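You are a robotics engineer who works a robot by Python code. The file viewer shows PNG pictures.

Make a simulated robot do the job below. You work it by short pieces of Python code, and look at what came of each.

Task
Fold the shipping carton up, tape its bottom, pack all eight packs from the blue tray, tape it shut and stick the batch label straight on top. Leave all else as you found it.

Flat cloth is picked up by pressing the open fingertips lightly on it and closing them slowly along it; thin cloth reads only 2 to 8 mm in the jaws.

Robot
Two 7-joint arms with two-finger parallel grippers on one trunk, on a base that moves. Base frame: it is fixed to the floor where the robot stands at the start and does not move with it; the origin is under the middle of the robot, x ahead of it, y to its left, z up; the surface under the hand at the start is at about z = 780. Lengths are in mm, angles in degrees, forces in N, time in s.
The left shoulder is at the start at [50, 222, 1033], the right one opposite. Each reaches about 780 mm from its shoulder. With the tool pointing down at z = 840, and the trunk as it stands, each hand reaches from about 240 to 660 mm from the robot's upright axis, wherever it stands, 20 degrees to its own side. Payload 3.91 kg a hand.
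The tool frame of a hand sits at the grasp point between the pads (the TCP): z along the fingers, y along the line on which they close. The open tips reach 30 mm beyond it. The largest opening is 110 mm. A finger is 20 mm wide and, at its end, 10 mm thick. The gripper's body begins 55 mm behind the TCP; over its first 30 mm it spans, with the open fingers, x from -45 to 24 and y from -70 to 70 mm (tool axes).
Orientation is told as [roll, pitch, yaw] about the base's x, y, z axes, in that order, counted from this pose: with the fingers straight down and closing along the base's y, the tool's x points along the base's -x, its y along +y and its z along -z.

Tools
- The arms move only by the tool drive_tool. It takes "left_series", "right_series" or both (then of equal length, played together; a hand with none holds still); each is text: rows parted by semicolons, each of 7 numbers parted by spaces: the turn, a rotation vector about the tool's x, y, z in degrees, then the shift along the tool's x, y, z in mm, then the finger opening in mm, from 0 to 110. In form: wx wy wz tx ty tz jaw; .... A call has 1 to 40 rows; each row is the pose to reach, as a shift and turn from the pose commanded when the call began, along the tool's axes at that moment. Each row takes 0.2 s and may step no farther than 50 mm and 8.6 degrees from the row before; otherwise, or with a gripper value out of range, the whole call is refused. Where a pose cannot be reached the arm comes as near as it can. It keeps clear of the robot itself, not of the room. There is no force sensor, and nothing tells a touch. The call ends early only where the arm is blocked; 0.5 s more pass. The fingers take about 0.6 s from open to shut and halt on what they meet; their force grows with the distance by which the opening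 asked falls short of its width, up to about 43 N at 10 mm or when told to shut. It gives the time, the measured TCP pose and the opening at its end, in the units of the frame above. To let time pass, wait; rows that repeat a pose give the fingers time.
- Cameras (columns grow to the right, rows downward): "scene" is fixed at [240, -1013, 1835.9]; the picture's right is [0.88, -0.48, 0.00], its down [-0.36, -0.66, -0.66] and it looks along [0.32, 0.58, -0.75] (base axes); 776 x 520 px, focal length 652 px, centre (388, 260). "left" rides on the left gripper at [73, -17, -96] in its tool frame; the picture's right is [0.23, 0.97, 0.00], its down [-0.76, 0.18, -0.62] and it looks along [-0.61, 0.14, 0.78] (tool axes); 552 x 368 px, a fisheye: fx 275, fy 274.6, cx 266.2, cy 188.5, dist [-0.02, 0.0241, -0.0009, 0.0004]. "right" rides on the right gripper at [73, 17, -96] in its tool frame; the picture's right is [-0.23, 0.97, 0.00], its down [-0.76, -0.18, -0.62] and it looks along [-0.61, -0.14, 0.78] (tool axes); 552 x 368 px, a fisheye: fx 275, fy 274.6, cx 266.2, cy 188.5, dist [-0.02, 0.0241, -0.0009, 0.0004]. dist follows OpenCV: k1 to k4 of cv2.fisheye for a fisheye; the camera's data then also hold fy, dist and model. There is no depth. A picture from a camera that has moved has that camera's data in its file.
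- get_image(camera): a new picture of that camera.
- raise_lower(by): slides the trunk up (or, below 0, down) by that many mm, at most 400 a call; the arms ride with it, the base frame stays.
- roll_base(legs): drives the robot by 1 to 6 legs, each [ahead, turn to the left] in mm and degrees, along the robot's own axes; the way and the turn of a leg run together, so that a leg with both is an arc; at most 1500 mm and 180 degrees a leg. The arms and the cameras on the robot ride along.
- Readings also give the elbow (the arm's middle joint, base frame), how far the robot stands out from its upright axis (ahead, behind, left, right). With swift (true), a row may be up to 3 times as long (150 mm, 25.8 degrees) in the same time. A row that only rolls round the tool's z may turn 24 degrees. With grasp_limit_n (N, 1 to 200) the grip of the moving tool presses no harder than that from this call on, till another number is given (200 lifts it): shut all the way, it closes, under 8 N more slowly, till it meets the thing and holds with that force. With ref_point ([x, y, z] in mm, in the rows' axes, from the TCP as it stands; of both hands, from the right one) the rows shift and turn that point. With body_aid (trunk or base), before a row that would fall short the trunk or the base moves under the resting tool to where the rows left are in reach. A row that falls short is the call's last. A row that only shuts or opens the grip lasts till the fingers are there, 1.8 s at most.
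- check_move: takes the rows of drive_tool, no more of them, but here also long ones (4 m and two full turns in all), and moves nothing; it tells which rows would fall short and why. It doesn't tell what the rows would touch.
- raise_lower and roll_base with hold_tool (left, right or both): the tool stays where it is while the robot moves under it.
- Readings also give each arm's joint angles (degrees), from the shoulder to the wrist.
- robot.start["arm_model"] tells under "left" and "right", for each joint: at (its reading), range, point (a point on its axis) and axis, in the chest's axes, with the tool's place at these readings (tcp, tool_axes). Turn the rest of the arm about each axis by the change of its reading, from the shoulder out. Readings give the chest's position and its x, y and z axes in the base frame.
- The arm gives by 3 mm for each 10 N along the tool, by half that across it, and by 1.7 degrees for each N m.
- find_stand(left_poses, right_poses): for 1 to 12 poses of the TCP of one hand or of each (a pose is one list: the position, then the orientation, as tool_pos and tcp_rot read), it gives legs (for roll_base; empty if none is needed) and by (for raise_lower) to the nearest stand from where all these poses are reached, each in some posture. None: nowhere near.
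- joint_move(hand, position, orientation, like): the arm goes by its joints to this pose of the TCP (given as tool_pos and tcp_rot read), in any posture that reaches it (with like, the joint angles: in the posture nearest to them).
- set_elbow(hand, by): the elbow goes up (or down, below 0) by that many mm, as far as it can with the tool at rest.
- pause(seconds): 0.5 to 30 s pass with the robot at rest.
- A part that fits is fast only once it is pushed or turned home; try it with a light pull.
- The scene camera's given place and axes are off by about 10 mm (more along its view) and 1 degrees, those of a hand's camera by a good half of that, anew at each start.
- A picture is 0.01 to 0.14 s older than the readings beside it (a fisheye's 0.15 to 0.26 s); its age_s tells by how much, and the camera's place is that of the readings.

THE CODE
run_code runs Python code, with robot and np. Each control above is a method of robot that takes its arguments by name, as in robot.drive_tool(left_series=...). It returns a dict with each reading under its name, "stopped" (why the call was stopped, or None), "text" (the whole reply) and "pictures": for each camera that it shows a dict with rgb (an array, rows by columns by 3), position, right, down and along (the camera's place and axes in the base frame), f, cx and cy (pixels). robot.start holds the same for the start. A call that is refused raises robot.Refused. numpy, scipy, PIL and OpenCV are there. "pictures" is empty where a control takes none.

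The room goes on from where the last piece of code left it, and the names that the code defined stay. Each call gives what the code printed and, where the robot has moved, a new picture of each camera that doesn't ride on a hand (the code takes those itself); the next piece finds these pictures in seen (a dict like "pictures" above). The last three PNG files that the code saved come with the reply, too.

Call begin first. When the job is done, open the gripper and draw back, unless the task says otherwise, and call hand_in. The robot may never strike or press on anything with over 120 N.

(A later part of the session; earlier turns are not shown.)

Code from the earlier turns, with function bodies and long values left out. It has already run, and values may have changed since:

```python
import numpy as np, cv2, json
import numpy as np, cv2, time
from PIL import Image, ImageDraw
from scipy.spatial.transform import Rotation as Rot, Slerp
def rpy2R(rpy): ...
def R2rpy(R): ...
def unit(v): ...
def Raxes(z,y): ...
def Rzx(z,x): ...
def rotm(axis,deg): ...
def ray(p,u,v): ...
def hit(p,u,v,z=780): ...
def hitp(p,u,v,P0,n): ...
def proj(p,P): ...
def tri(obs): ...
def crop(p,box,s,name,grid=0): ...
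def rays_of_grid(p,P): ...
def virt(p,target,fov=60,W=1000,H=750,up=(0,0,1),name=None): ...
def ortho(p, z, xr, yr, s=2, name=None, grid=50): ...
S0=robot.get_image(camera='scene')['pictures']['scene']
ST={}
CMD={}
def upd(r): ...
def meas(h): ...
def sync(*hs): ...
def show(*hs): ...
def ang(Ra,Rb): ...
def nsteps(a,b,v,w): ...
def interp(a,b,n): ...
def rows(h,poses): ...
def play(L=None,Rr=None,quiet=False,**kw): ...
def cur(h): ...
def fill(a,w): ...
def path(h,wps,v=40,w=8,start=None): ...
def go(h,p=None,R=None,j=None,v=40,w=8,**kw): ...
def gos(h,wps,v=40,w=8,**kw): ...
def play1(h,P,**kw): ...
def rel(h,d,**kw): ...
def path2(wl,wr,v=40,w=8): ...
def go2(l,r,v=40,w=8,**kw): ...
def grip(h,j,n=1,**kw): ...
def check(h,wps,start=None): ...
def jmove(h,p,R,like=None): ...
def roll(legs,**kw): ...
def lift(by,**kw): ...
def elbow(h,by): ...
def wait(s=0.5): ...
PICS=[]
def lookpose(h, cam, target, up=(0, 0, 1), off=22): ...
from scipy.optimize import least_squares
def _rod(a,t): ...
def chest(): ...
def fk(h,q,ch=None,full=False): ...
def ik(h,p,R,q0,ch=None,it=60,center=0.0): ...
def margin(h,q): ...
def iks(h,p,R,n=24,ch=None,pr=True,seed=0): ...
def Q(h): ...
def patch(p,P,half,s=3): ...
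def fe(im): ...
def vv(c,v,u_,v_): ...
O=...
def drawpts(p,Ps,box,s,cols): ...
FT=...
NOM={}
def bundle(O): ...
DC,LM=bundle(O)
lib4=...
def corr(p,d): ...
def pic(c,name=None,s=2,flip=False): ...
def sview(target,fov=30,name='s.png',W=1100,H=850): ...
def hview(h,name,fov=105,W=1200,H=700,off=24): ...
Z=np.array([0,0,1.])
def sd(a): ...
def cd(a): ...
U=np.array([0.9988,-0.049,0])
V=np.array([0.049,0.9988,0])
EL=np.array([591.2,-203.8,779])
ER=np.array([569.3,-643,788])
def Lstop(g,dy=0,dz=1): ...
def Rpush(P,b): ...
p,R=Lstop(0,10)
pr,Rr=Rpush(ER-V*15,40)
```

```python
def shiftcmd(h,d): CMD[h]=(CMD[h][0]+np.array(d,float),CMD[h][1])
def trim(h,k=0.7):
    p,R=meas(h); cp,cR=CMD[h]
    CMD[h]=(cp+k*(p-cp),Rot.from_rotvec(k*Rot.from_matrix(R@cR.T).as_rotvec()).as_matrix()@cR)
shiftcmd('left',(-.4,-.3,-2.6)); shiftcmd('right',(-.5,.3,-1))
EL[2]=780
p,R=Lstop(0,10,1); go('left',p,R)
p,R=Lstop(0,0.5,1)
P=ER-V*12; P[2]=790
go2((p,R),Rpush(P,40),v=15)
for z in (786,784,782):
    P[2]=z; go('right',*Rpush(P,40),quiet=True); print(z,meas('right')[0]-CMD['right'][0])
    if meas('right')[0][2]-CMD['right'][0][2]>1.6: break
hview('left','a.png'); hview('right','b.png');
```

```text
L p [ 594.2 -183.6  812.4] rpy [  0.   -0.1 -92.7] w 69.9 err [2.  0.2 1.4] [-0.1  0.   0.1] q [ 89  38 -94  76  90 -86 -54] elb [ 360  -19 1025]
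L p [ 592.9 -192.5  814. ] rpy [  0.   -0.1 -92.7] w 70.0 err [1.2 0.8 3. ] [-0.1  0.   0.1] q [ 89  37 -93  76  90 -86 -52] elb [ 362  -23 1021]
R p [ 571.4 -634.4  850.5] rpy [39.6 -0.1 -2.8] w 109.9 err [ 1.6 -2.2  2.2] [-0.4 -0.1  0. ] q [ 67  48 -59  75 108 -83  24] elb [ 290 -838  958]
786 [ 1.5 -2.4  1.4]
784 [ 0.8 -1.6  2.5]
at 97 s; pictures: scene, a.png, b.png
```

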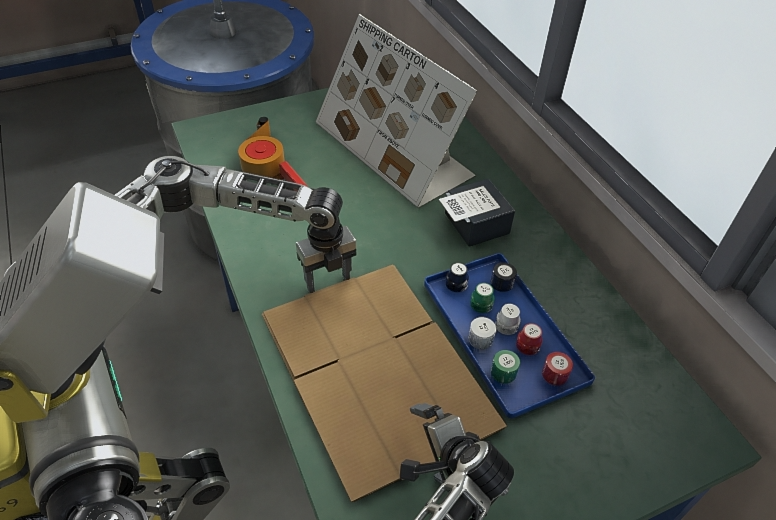

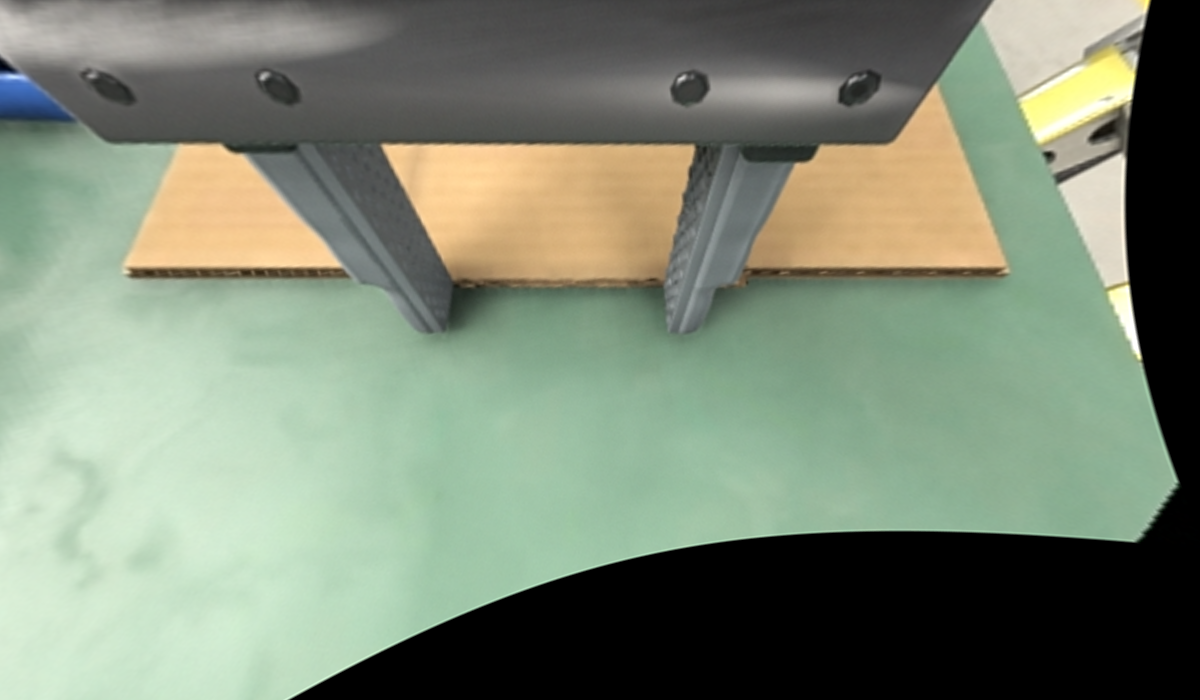

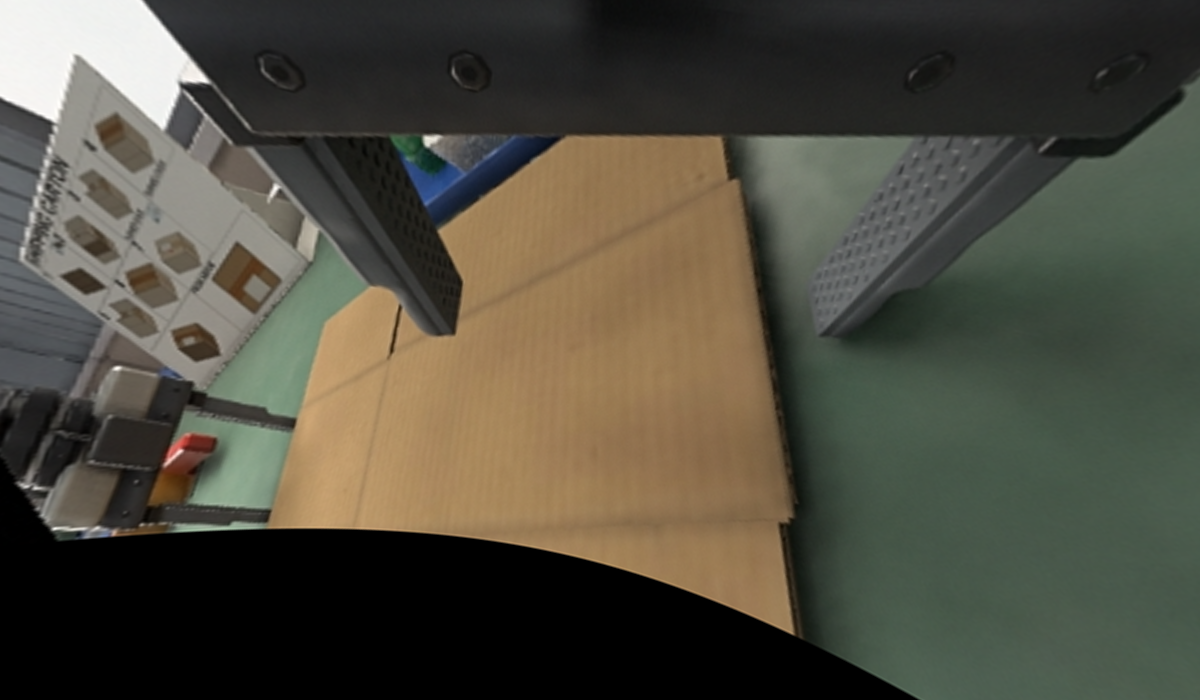

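```python
print(ST['last'])
for i in range(3):
    go2((None,),(None,)); print(ST['chest position'],ST['robot x, y, heading'])
```

```text
time: 97.3
left_tool_pos: [592.8, -192.5, 814.0]
left_tcp_rot: [0.0, -0.1, -92.8]
left_width: 69.9
left_joint angles: [88.7, 37.0, -93.3, 76.1, 90.0, -85.7, -52.1]
left_elbow: [362.0, -22.7, 1021.2]
right_tool_pos: [570.6, -633.8, 844.8]
right_tcp_rot: [39.6, -0.2, -2.8]
right_width: 109.8
right_joint angles: [66.4, 47.7, -58.8, 75.0, 107.5, -82.2, 23.1]
right_elbow: [289.7, -835.6, 953.3]
right joints allow a turn about the tool's z of: [150.0, -190.0]
trunk travel left (down, up): [-276.0, 207.0]
robot x, y, heading: [50.7, -398.9, -1.7]
stands out: [592.0, 293.0, 449.0, 500.0]
chest position: [52.4, -398.9, 1032.1]
chest axes: [[0.9997, -0.0263, 0.0001], [0.0263, 0.9997, 0.0], [-0.0001, 0.0, 1.0]]
L p [ 592.8 -192.3  814. ] rpy [  0.   -0.1 -92.8] w 69.9 err [1.1 1.  3. ] [-0.1  0.   0. ] q [ 89  37 -93  76  90 -86 -52] elb [ 362  -23 1021]
R p [ 570.6 -633.8  844.7] rpy [39.5 -0.1 -2.8] w 109.9 err [ 0.8 -1.6  2.4] [-0.5 -0.1  0. ] q [ 66  48 -59  75 108 -82  23] elb [ 290 -836  953]
[52.4, -398.8, 1032.1] [50.7, -398.9, -1.7]
L p [ 592.8 -192.3  813.9] rpy [  0.   -0.1 -92.8] w 69.9 err [1.1 1.  2.9] [-0.1  0.   0. ] q [ 89  37 -93  76  90 -86 -52] elb [ 362  -23 1021]
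R p [ 570.7 -633.8  844.7] rpy [39.5 -0.1 -2.8] w 109.9 err [ 0.9 -1.6  2.4] [-0.5 -0.1  0. ] q [ 66  48 -59  75 108 -82  23] elb [ 290 -836  953]
[52.4, -398.8, 1032.1] [50.7, -398.9, -1.7]
L p [ 592.8 -192.4  813.9] rpy [  0.   -0.1 -92.8] w 69.9 err [1.1 0.9 2.9] [-0.1  0.   0. ] q [ 89  37 -93  76  90 -86 -52] elb [ 362  -23 1021]
R p [ 570.7 -633.8  844.7] rpy [39.5 -0.1 -2.8] w 109.9 err [ 0.9 -1.6  2.4] [-0.5 -0.1  0. ] q [ 66  48 -59  75 108 -82  23] elb [ 290 -836  953]
[52.4, -398.8, 1032.1] [50.7, -398.9, -1.7]
at 98 s; pictures: scene
```

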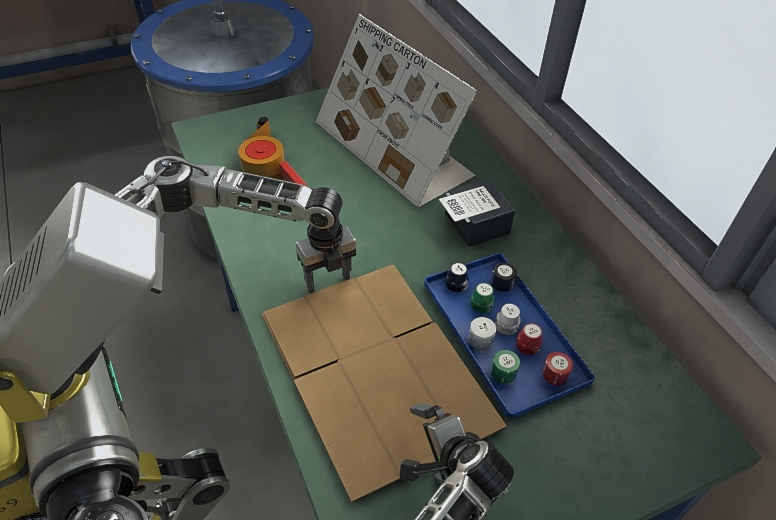

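```python
trim('left',0.9); trim('right',0.9)
P=ER-V*12; P[2]=784
go2(Lstop(0,0.5,1.2),Rpush(P,40),v=10)
P=ER+V*2; P[2]=784
go('right',*Rpush(P,40),v=4)
hview('right','b.png');
```

```text
L p [ 591.  -193.1  811.8] rpy [  0.1  -0.1 -92.7] w 69.9 err [-0.7  0.2  0.6] [-0.1 -0.1  0.1] q [ 88  37 -93  76  90 -86 -52] elb [ 362  -23 1021]
R p [ 570.7 -634.1  844.8] rpy [39.8 -0.2 -2.8] w 109.8 err [ 0.9 -1.9  2.5] [-0.2 -0.2  0. ] q [ 66  48 -59  75 108 -82  23] elb [ 290 -836  956]
R p [ 571.8 -623.5  843.8] rpy [38.8  0.  -3.2] w 110.1 err [ 1.3 -5.3  1.5] [-1.2  0.1 -0.4] q [ 67  47 -59  76 106 -82  25] elb [ 292 -830  956]
at 100 s; pictures: scene, b.png
```

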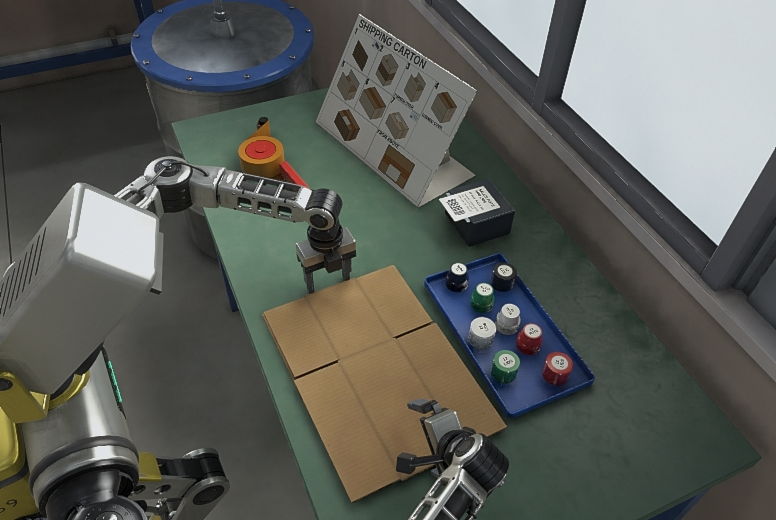

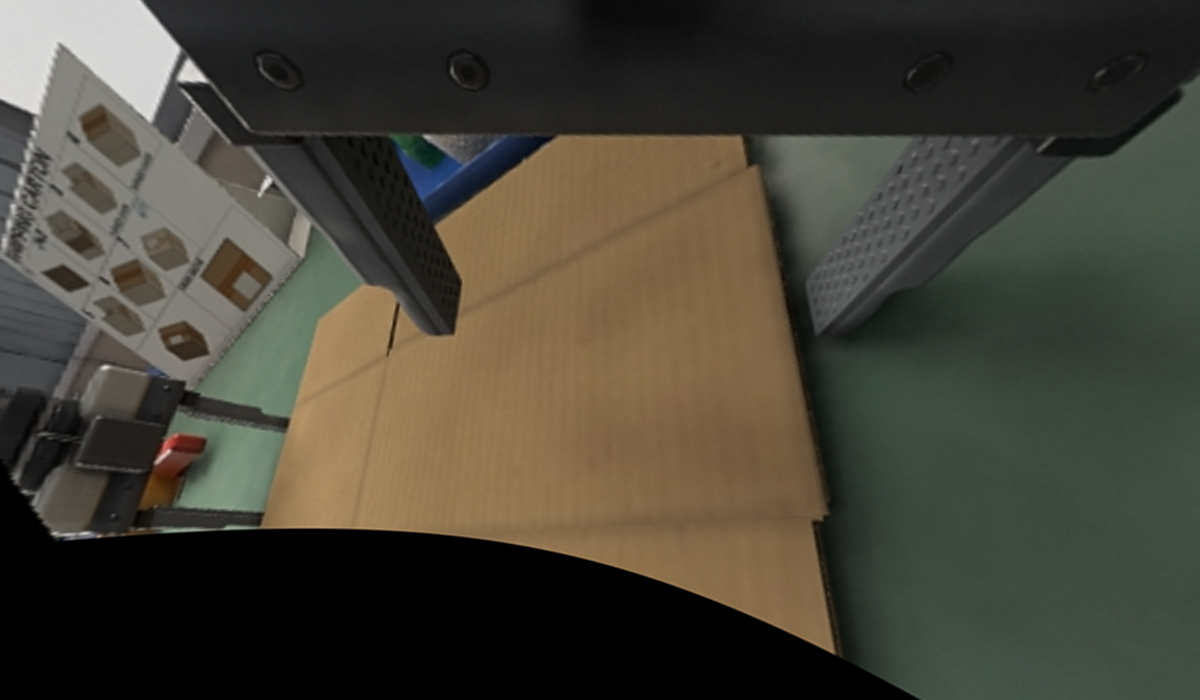

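```python
def tipR(): p,R=meas('right'); return p+R@[0,-55,30]
P=ER-V*6; P[2]=792
go('right',*Rpush(P,40),v=5); print(tipR())
go('right',*Rpush(P,20),w=4); print(tipR()); trim('right',0.8)
P[2]=784.5; go('right',*Rpush(P,20),v=4); print(tipR(),P)
P=ER+V*1; P[2]=784.5; go('right',*Rpush(P,20),v=3); print(tipR(),P); show('left')
hview('right','b.png');
```

```text
R p [ 571.3 -626.9  848.4] rpy [40.1 -0.1 -2.8] w 110.1 err [ 1.2 -0.7 -1.9] [ 0.1 -0.1  0. ] q [ 67  47 -58  76 108 -82  24] elb [ 292 -834  956]
[ 570.3 -649.6  790. ]
R p [ 572.1 -608.9  838. ] rpy [20.  -0.1 -2.9] w 110.1 err [ 1.1 -1.3 -1. ] [-0.  -0.1 -0.1] q [ 74  42 -67  79  92 -87  36] elb [ 320 -809  978]
[ 570.1 -650.3  791. ]
R p [ 571.3 -606.5  831. ] rpy [20.1 -0.1 -2.8] w 110.1 err [ 0.3  1.1 -0.5] [ 0.1 -0.1  0. ] q [ 73  41 -67  79  91 -86  36] elb [ 318 -809  973]
[ 569.4 -647.8  783.9] [ 569.  -649.   784.5]
R p [ 572.3 -600.5  830.6] rpy [20.  -0.2 -3. ] w 110.1 err [ 0.9  0.1 -0.9] [-0.  -0.2 -0.2] q [ 73  41 -67  80  91 -86  37] elb [ 319 -808  973]
[ 570.3 -641.9  783.6] [ 569.3 -642.   784.5]
L p [ 591.3 -193.   811.5] rpy [  0.   -0.1 -92.7] w 70.0 err [-0.4  0.3  0.3] [-0.1  0.   0.1] q [ 88  37 -94  76  90 -85 -52] elb [ 360  -20 1025]
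at 104 s; pictures: scene, b.png
```

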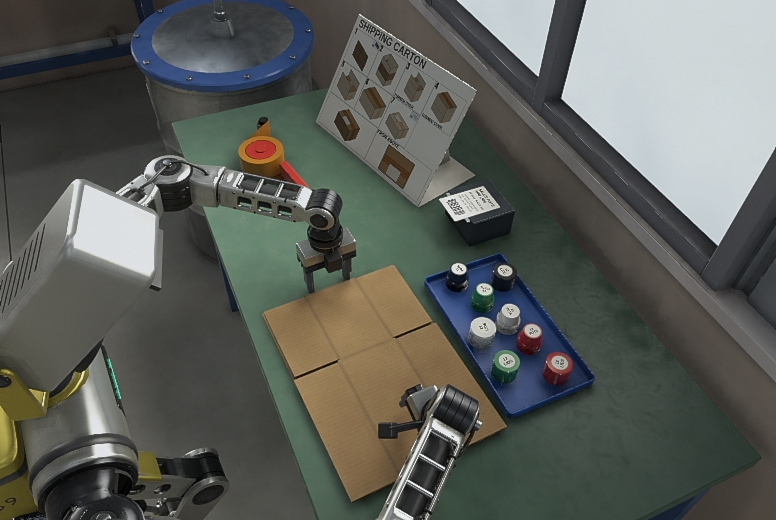

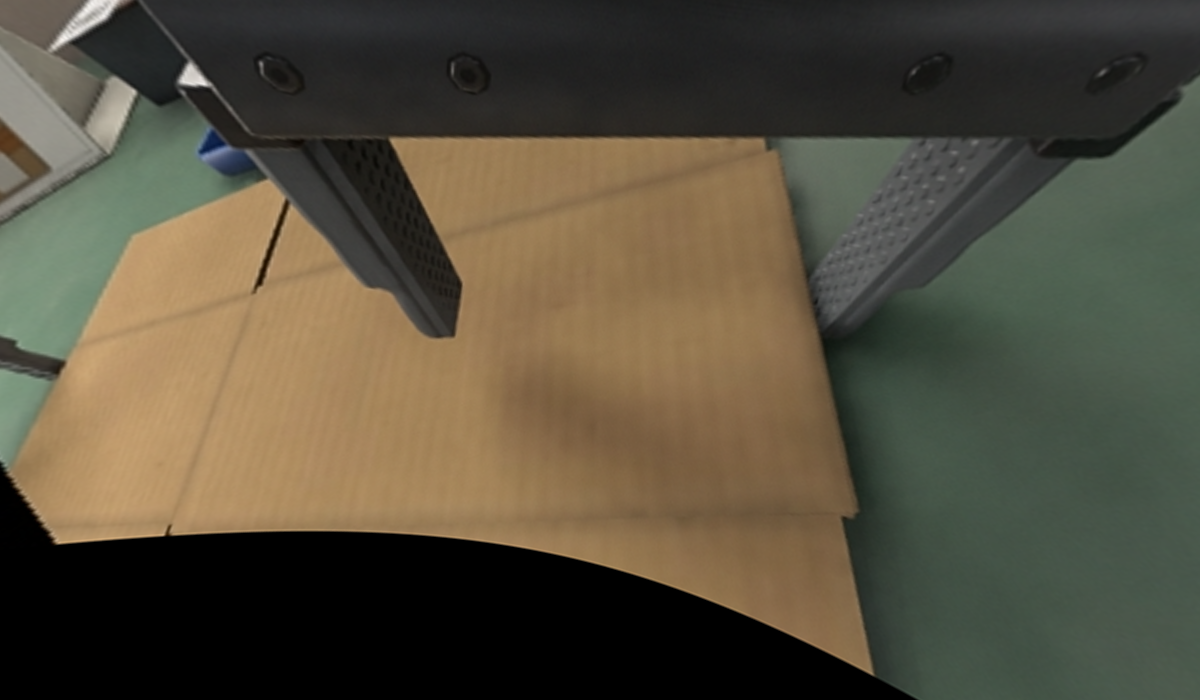

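```python
def arcP(th,extra,low=0):
    P=ER+V*(178*(1-cd(th))+extra); P[2]=784.5+178*(sd(th)-sd(2))-low; return P
W=[Rpush(arcP(2,4),20)]*2+[Rpush(arcP(t,e),b) for t,e,b in[(4,5,24),(6,6,28),(9,7,32),(12,8,36),(15,9,40),(18,10,44)]]
gos('right',W,v=5,w=4); show('left')
hview('left','a.png'); hview('right','b.png');
```

```text
R p [ 571.  -606.4  892.9] rpy [44.   0.2 -2.7] w 110.1 err [-0.1 -0.8 -0.2] [0.  0.2 0.1] q [ 70  46 -57  77 111 -83  28] elb [ 298 -829  966]
L p [ 591.5 -194.9  810.7] rpy [  0.1   0.1 -92.7] w 69.9 err [-0.2 -1.6 -0.5] [ 0.1 -0.1  0.1] q [ 88  37 -94  76  90 -85 -52] elb [ 361  -23 1024]
at 108 s; pictures: scene, a.png, b.png
```

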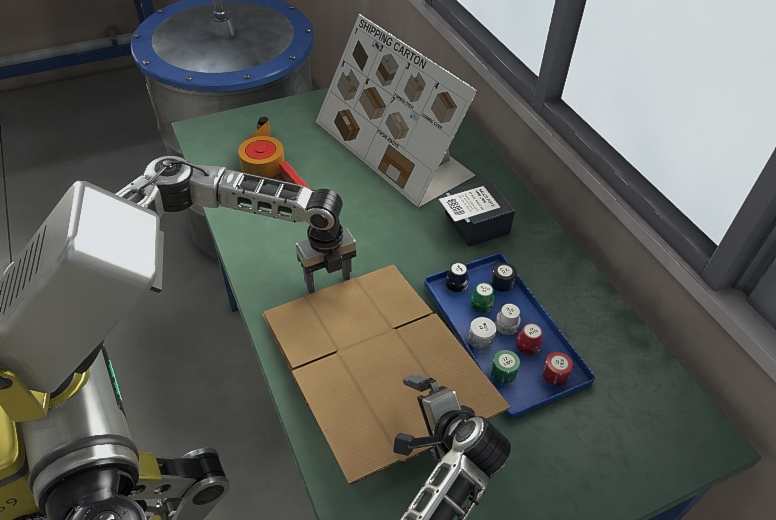

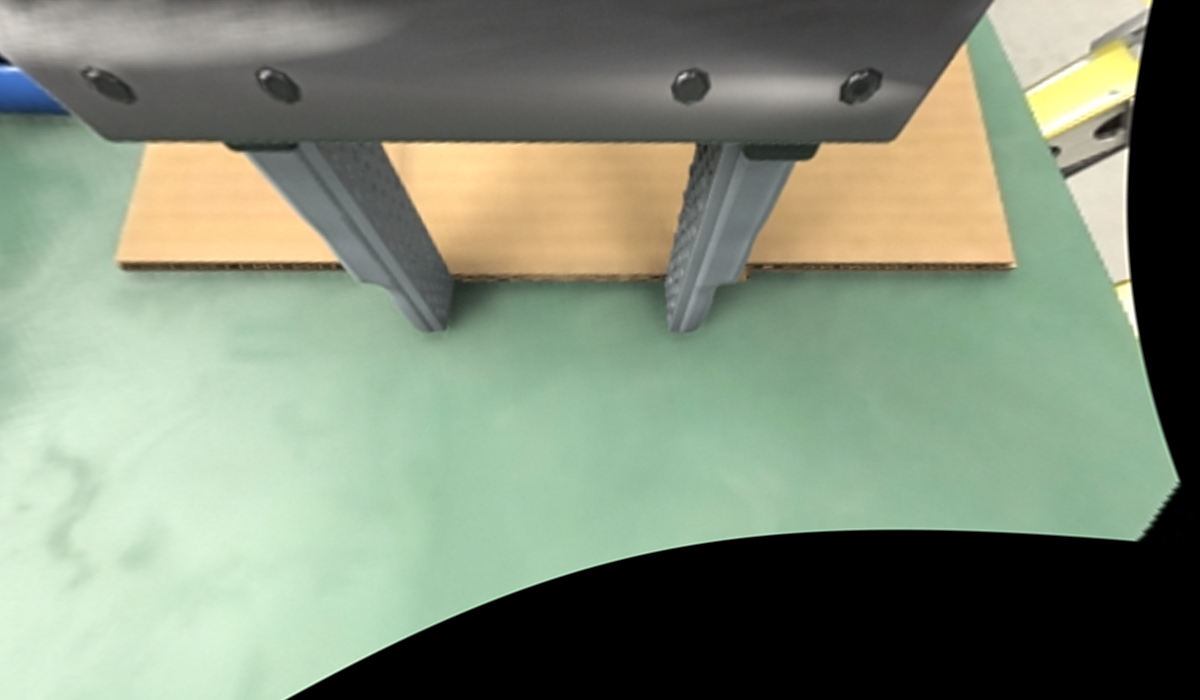

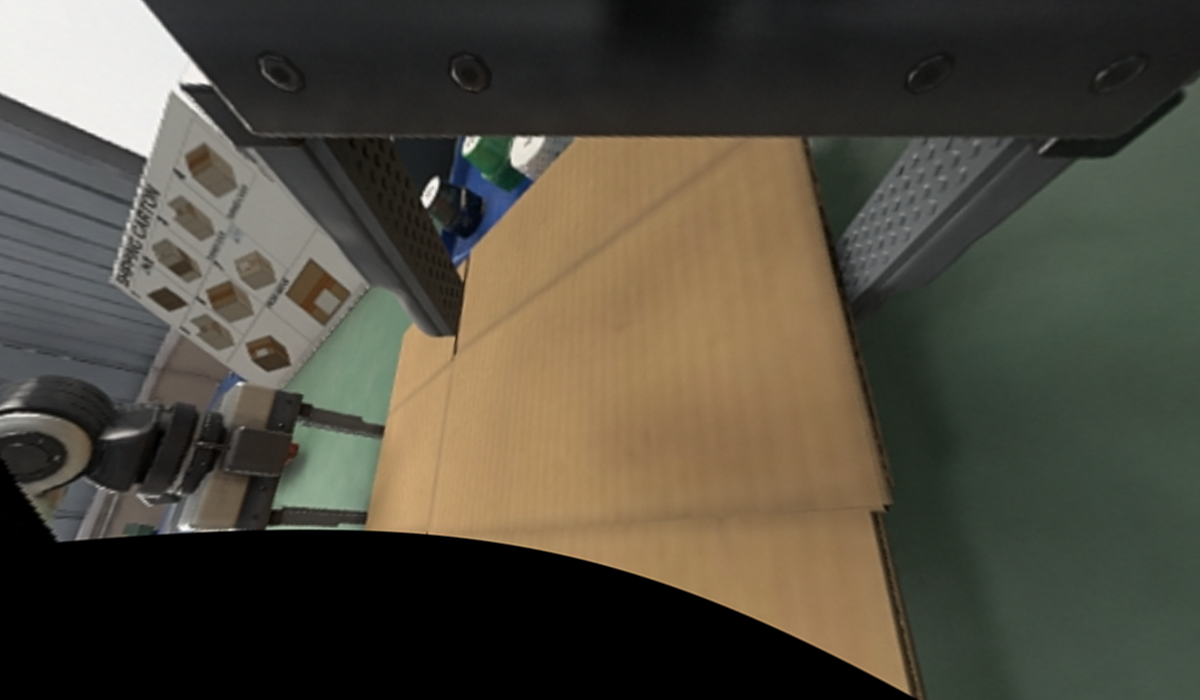

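```python
H=EL-V*260
def wallP(th,r): return H+r*(-V*cd(th)+Z*sd(th))
ths=[24,30,36,42,48,54,60]; rs=[167,165,163,161,160,160,160]; gs=[4,8,12,16,20,25,30]
PL,PR=path2([Lstop(g,0.5,1.2) for g in gs],[Rpush(wallP(t,r),44) for t,r in zip(ths,rs)],v=10,w=4)
play(PL,PR)
hview('left','a.png'); hview('right','b.png');
```

```text
L p [ 591.1 -180.   812. ] rpy [  0.  -29.9 -92.6] w 70.0 err [-1.3 -0.3 -0.2] [ 0.1 -0.   0.2] q [ 79  47 -82  71 111 -76 -71] elb [325  19 992]
R p [ 573.3 -525.4  978.8] rpy [44.2  0.  -2.9] w 110.1 err [-2.2 -0.7  0.4] [ 0.2 -0.  -0.1] q [ 80  36 -57  78 109 -85  43] elb [ 339 -794  998]
at 111 s; pictures: scene, a.png, b.png
```

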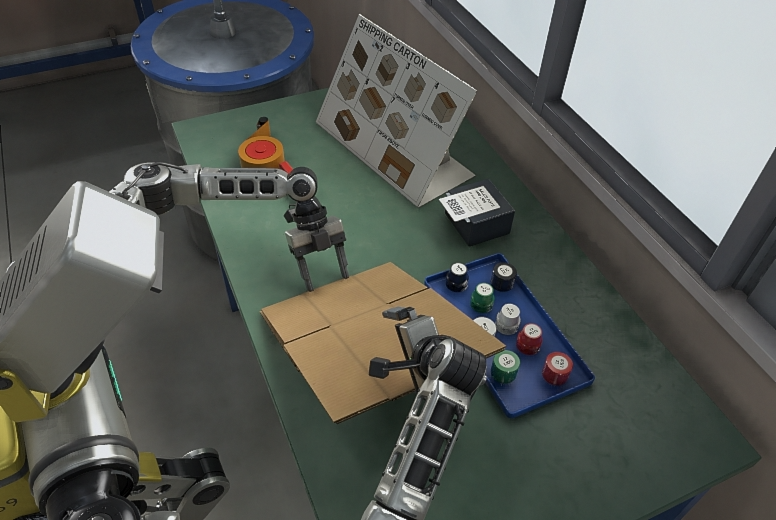

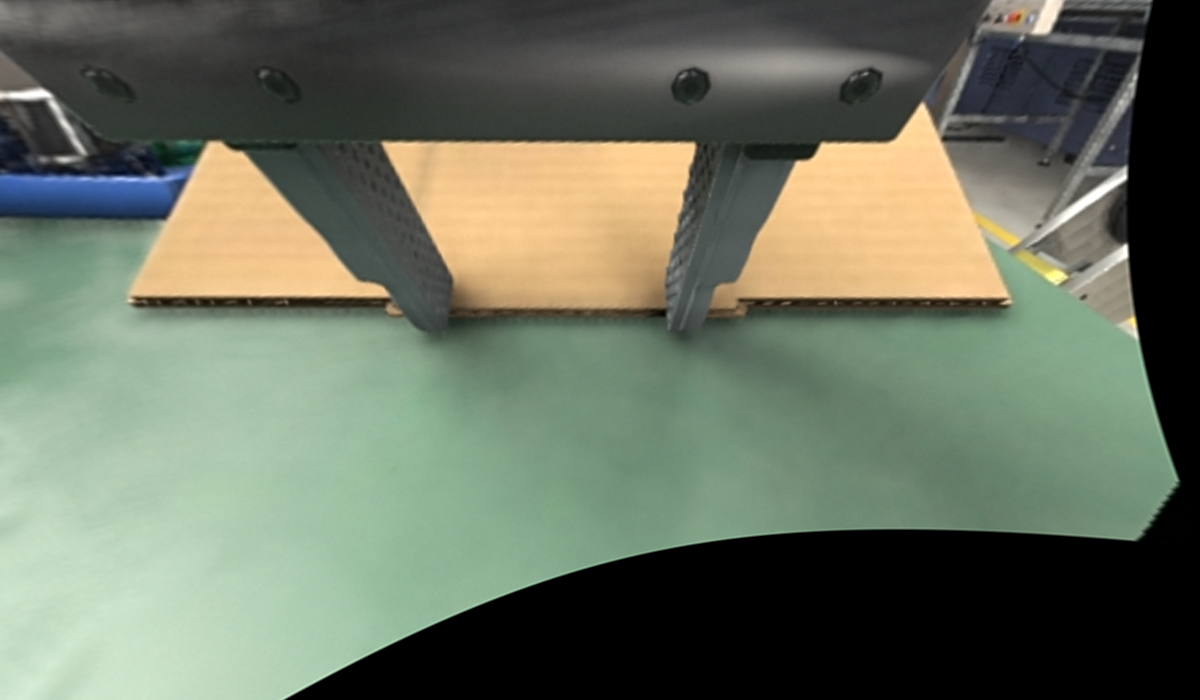

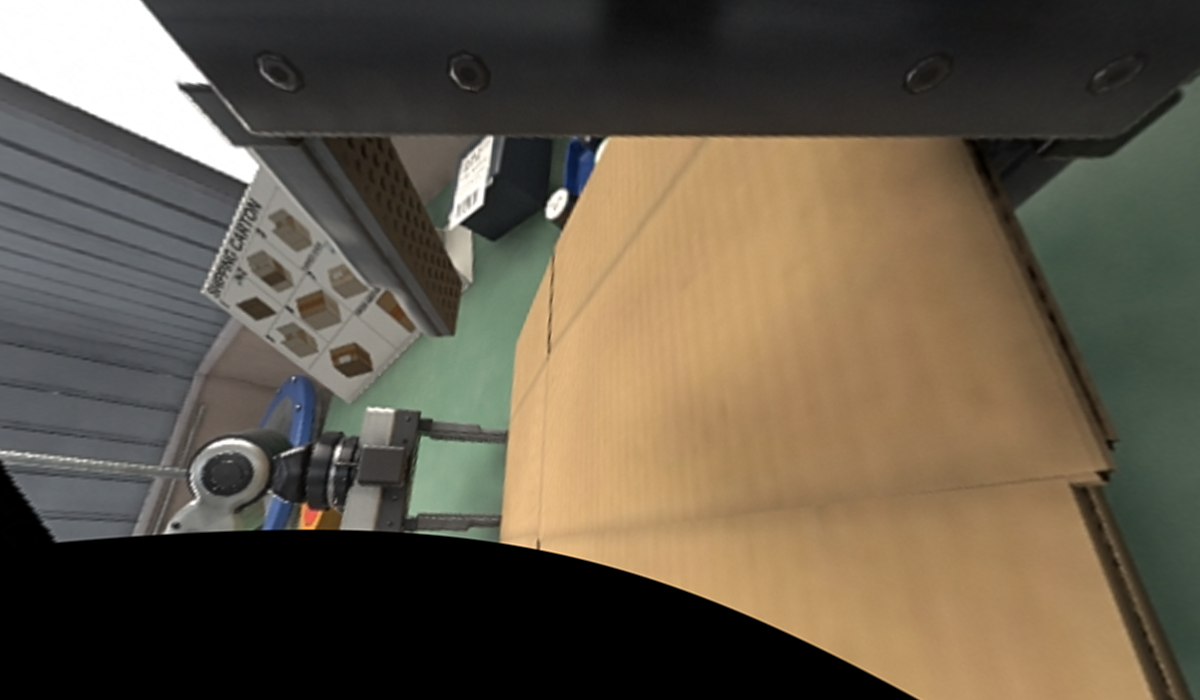

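```python
s=pic('scene'); crop(s,(240,250,520,440),5,'a.png',20)
Image.fromarray(pic('right')['rgb']).resize((1380,920),Image.BICUBIC).rotate(180).save('b.png')
print(tipR())
```

```text
[ 572.4 -543.9  918.9]
at 111 s; pictures: a.png, b.png
```

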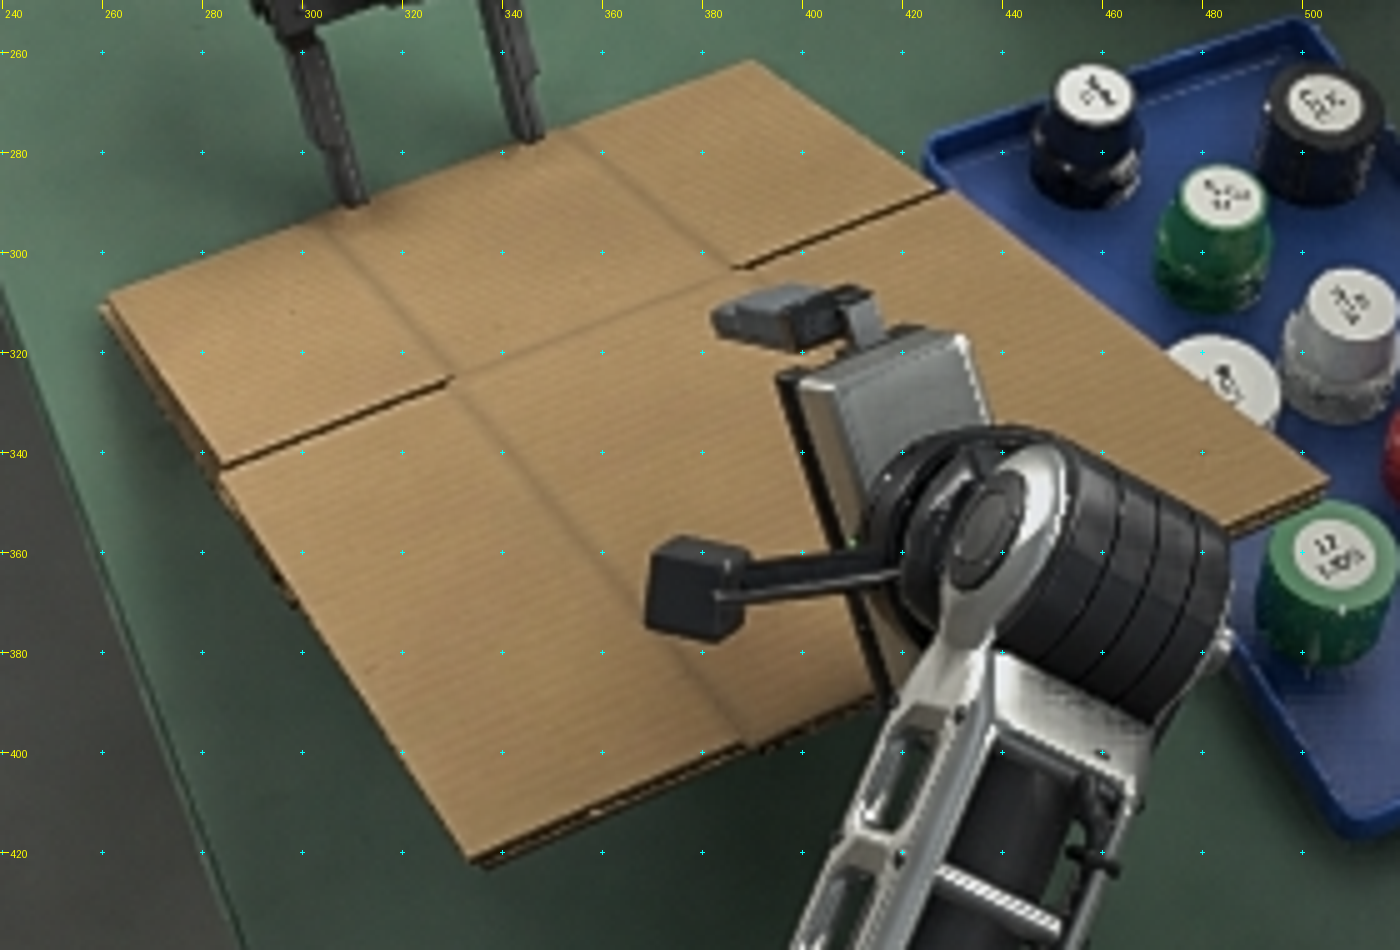

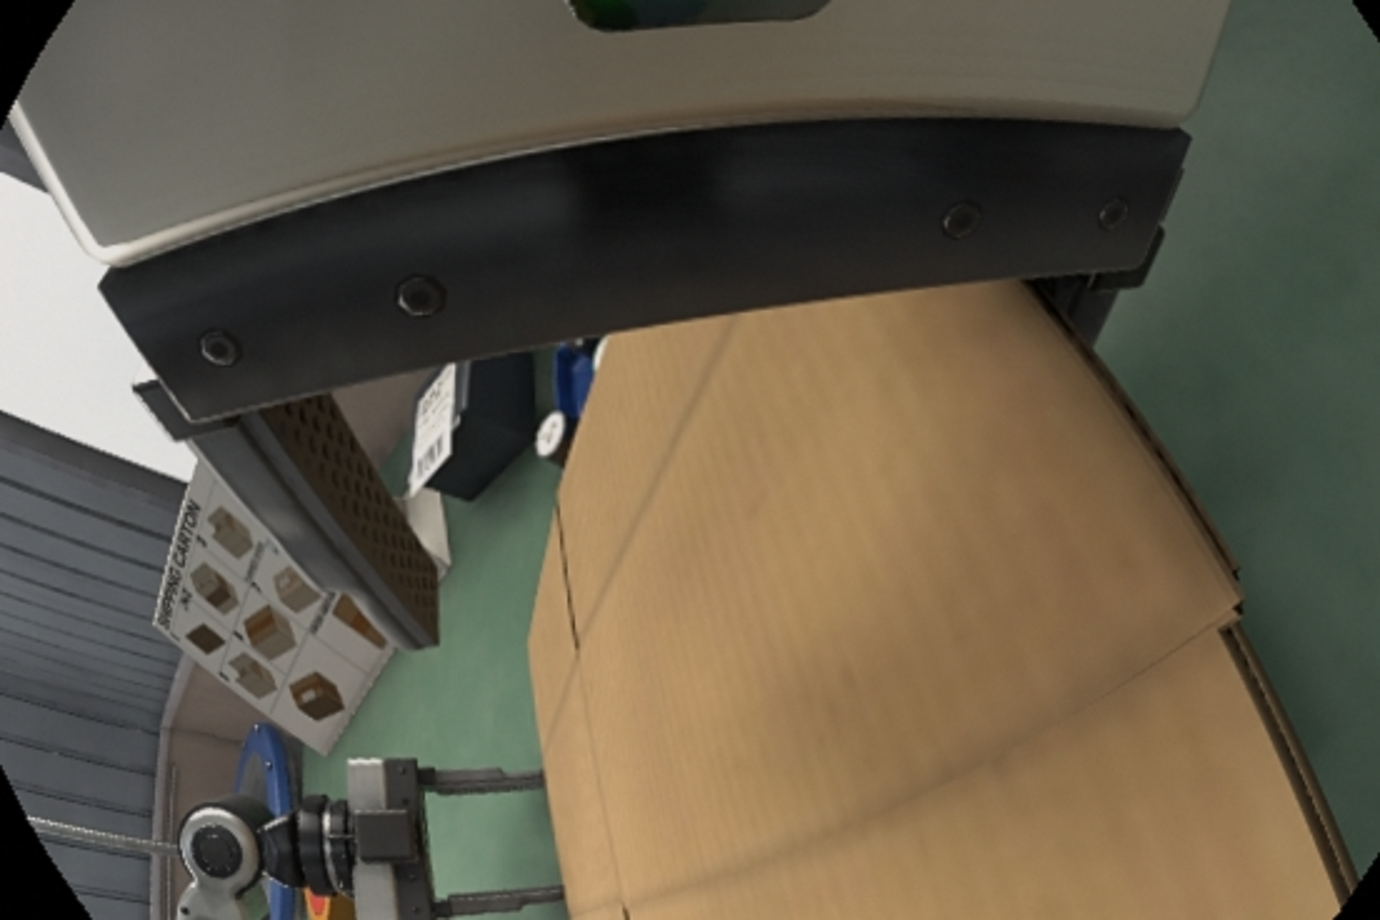

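```python
N0=LM['BL']
for uv in[(260.3,310.3),(283.5,343),(333.5,421)]: print(hitp(s,*uv,N0,U))
print(hit(s,260.3,310.3,787),hit(s,389.7,261.3,787))
gos('left',[Lstop(30,14,3),Lstop(0,14,3),Lstop(0,14,1.2)],v=6,w=5)
v=hview('left','a.png')
```

```text
[ 445.7 -172.7  755.8]
[ 438.  -328.8  840. ]
[ 426.4 -565.7  941.9]
[ 439.8 -196.9  787. ] [ 735.9 -206.5  787. ]
L p [ 591.9 -180.6  811.4] rpy [  0.    0.  -92.4] w 69.9 err [-0.5 -0.8  0.2] [0.  0.  0.4] q [ 86  38 -92  76  88 -85 -53] elb [ 357  -14 1024]
at 114 s; pictures: scene, a.png
```

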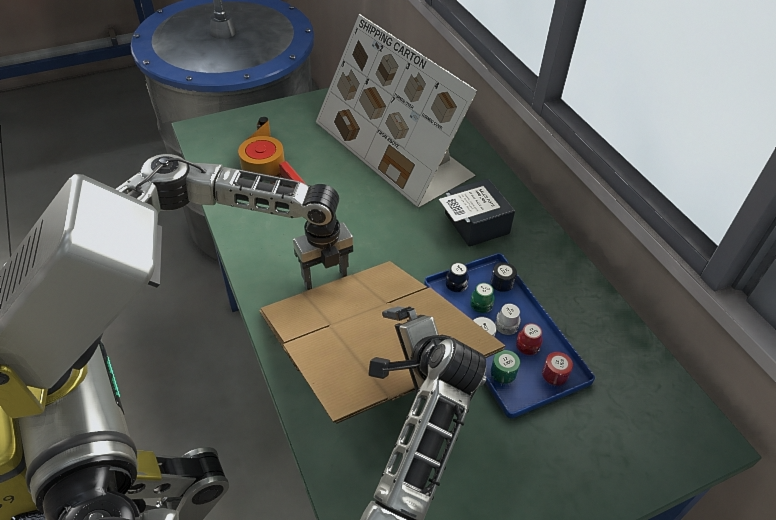

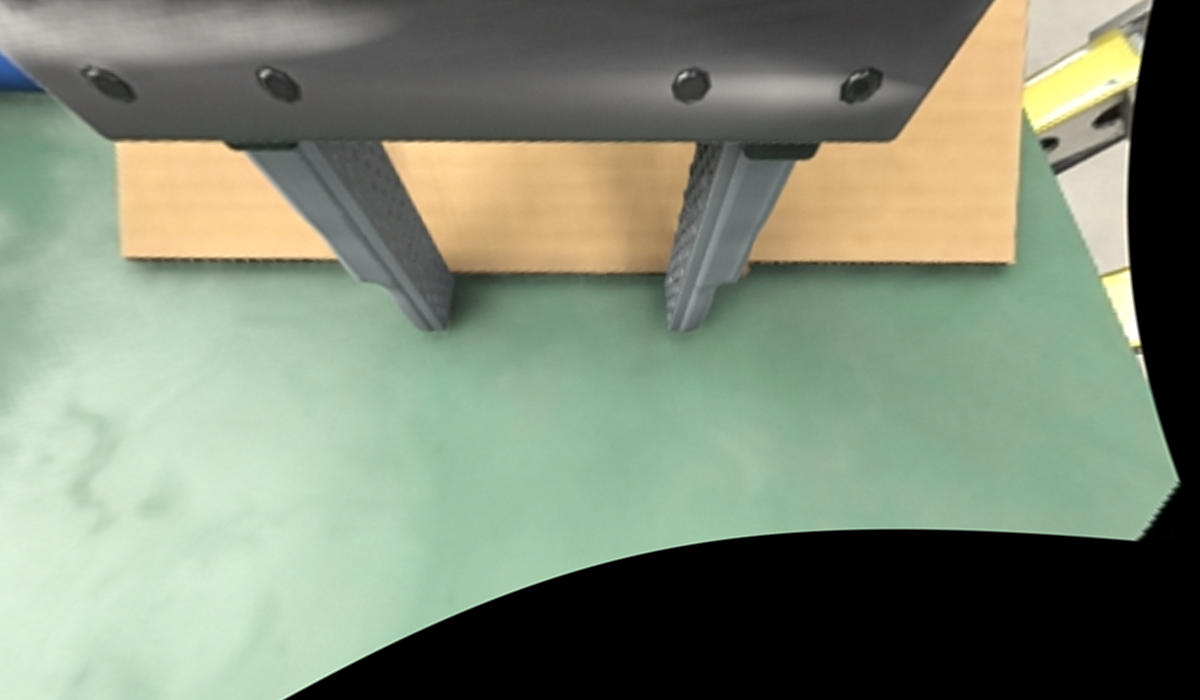

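```python
A=EL+V*13.5+Z*3
def Rcorner(C,b):
    z=V*sd(b)-Z*cd(b); y=V*cd(b)+Z*sd(b); R=Raxes(z,y)
    return np.array(C)-R@[0,-55,-55],R
def diagC(d,a): return A+d*(-V*cd(a)+Z*sd(a))
p,R=CMD['right']; C=p+R@[0,-55,-55]; d0=np.linalg.norm(C-A); print(C,d0,np.degrees(np.arcsin((C-A)[2]/d0)))
def errs():
    out=[]
    for h in('left','right'):
        p,R=meas(h); out+= [p-CMD[h][0], Rot.from_matrix(R@CMD[h][1].T).as_rotvec(degrees=True)]
    return out
for d in (452,447,443,439,435,431):
    go2((None,),Rcorner(diagC(d,25.5),42),v=4,quiet=True); e=errs(); print(d,*e)
    if np.linalg.norm(e[2])>7: break
hview('right','b.png');
```

```text
[ 571.6 -602.4  979.7] 457.0432796078084 25.49245952153342
452 [-0.6 -0.8  0.1] [0.  0.  0.3] [-0.8 -1.5  2.1] [ 0.4 -0.  -0.1]
447 [-0.6 -0.7  0.1] [0.  0.  0.3] [1.2 0.3 0.5] [ 0.4 -0.  -0.1]
443 [-0.6 -0.8  0.1] [-0.1  0.   0.3] [-1.4  0.5  0.2] [ 0.3 -0.1  0. ]
439 [-0.1  0.1 -0.3] [ 0.1 -0.   0.4] [ 0.7 -0.9  1.8] [ 0.2  0.1 -0.1]
435 [-0.6  1.1  0. ] [0.3 0.1 0.5] [ 1.3 -2.5  3.3] [-0.   0.  -0.2]
431 [-0.3  2.3 -0.2] [0.4 0.1 0.6] [ 0.2 -6.2  1.3] [-0.3  0.1  0. ]
at 118 s; pictures: scene, b.png
```

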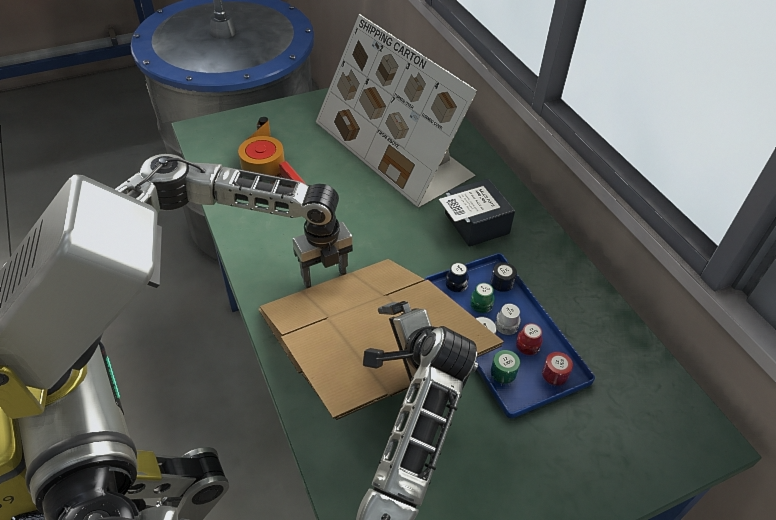

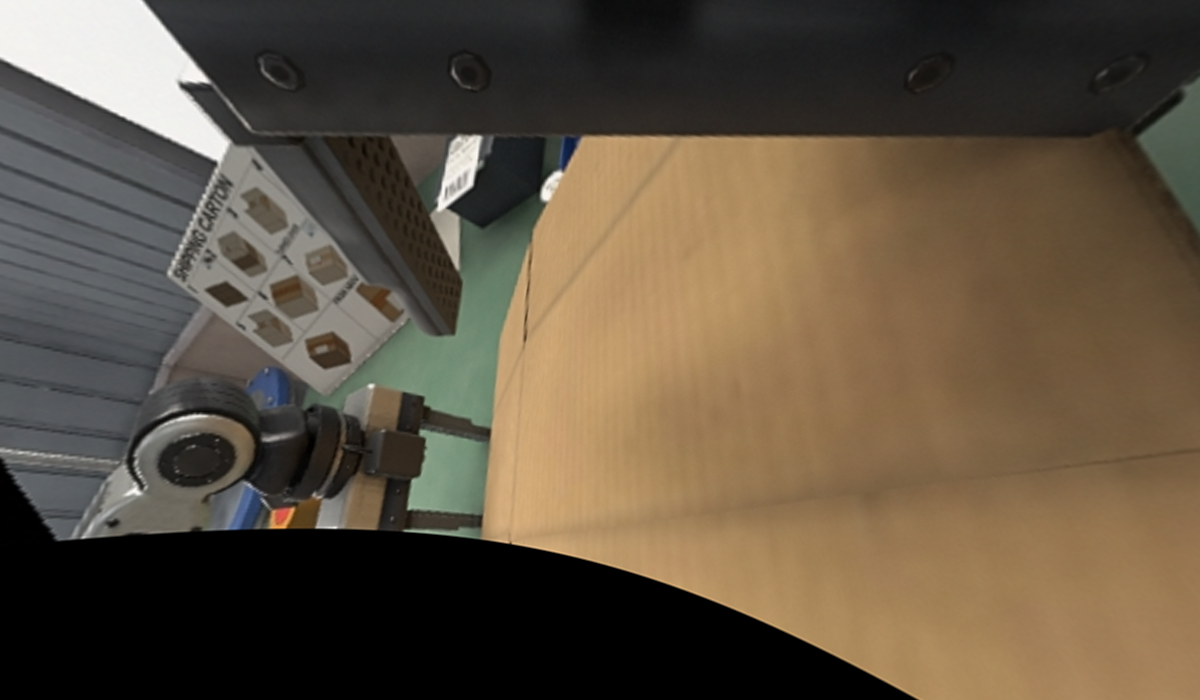

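```python
for d in (428,425,422,418,414,410):
    go2((None,),Rcorner(diagC(d,25.5),42),v=4,quiet=True); e=errs(); print(d,*e)
    if np.linalg.norm(e[2])>13: break
hview('right','b.png');
```

```text
428 [ 0.5  3.7 -0.7] [ 0.4 -0.   0.5] [ 0.3 -4.8  3.3] [-0.4  0.4 -0.2]
425 [ 0.5  3.7 -0.8] [ 0.4 -0.   0.5] [ 0.2 -4.   0.8] [-0.3  0.4 -0.2]
422 [ 0.5  3.3 -0.8] [ 0.6 -0.   0.4] [ 0.3 -2.3  0.9] [-0.1  0.3 -0.2]
418 [-0.5  2.   0. ] [0.4 0.2 0.6] [ 0.6 -2.5  0.3] [-0.1  0.3 -0.2]
414 [-0.5  1.8  0. ] [0.4 0.2 0.6] [ 0.5 -4.1  0.1] [-0.6  0.3 -0.2]
410 [-1.1  2.9  0.1] [0.5 0.2 0.6] [-0.2 -5.6 -0.4] [-1.2  0.4 -0.2]
at 122 s; pictures: scene, b.png
```

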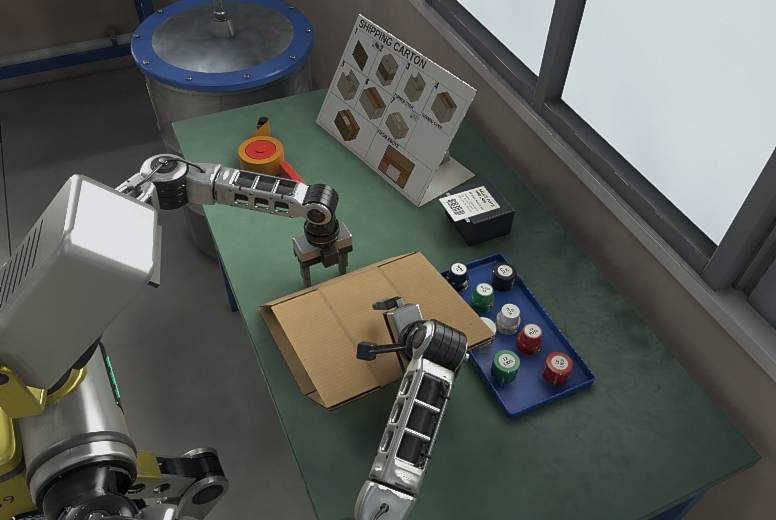

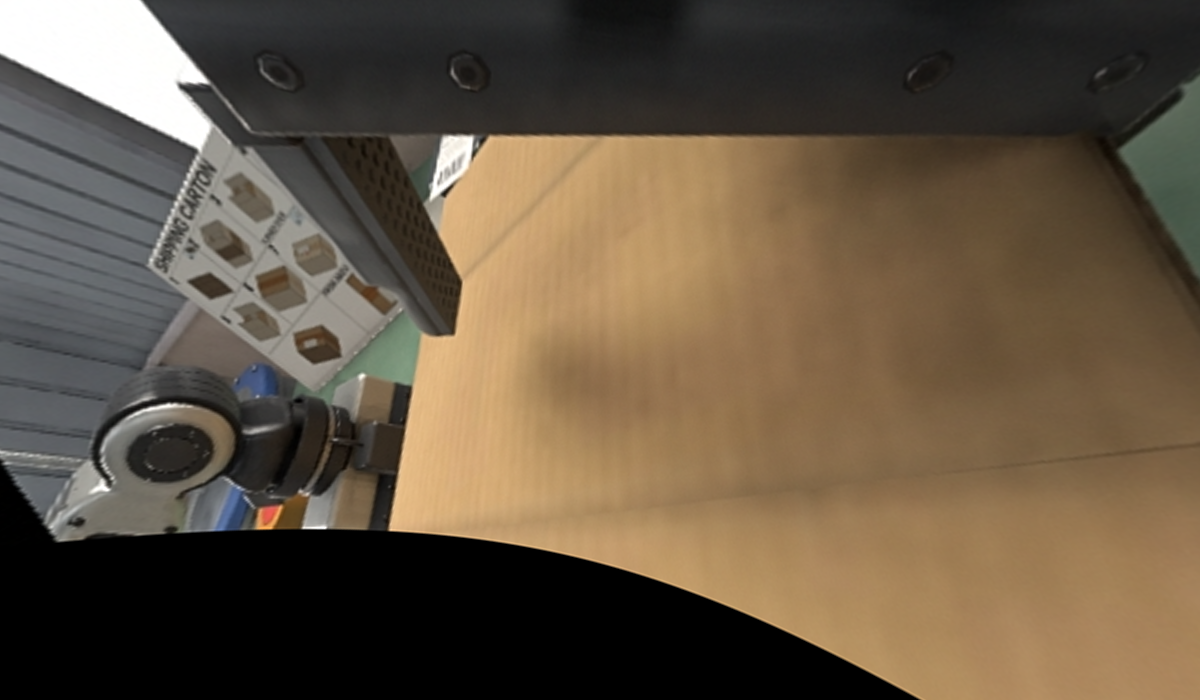

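```python
for d,a,b in ((410,21,40),(404,19.5,40),(398,20,40)):
    go2((None,),Rcorner(diagC(d,a),b),v=8,quiet=True); e=errs(); print(d,*e)
s=pic('scene'); crop(s,(240,220,520,440),4,'a.png',20)
for d,a,b in ((408,18,40),(418,16,40),(428,14,40),(438,13,40)):
    go2((None,),Rcorner(diagC(d,a),b),v=8,quiet=True); e=errs(); print(d,*e)
s=pic('scene'); crop(s,(240,220,520,440),4,'b.png',20)
hview('right','c.png');
```

```text
410 [-0.7  1.  -0.6] [0.2 0.2 0.4] [ 0.8 -1.5 -1.2] [-0.   0.  -0.1]
404 [-0.7  0.8 -0.6] [0.2 0.2 0.4] [-0.8 -1.7 -1.1] [0.1 0.2 0. ]
398 [-0.1  1.5 -0.2] [0.3 0.2 0.5] [ 0.3 -3.7  1. ] [-0.4  0.3 -0.2]
408 [-0.1  1.3 -0.1] [0.3 0.2 0.5] [ 0.5 -1.1  2. ] [-0.2  0.3  0. ]
418 [-0.3  1.7 -0.3] [0.2 0.1 0.4] [-0.4  1.1  0.9] [0.1 0.1 0.1]
428 [-0.6 -0.9  1.2] [-0.1  0.1  0.3] [0.9 1.2 1.4] [ 0.3 -0.   0. ]
438 [-0.7 -1.   0.9] [-0.1  0.1  0.3] [ 1.3  1.6 -0.3] [ 0.3 -0.   0. ]
at 128 s; pictures: scene, a.png, b.png, c.png
```

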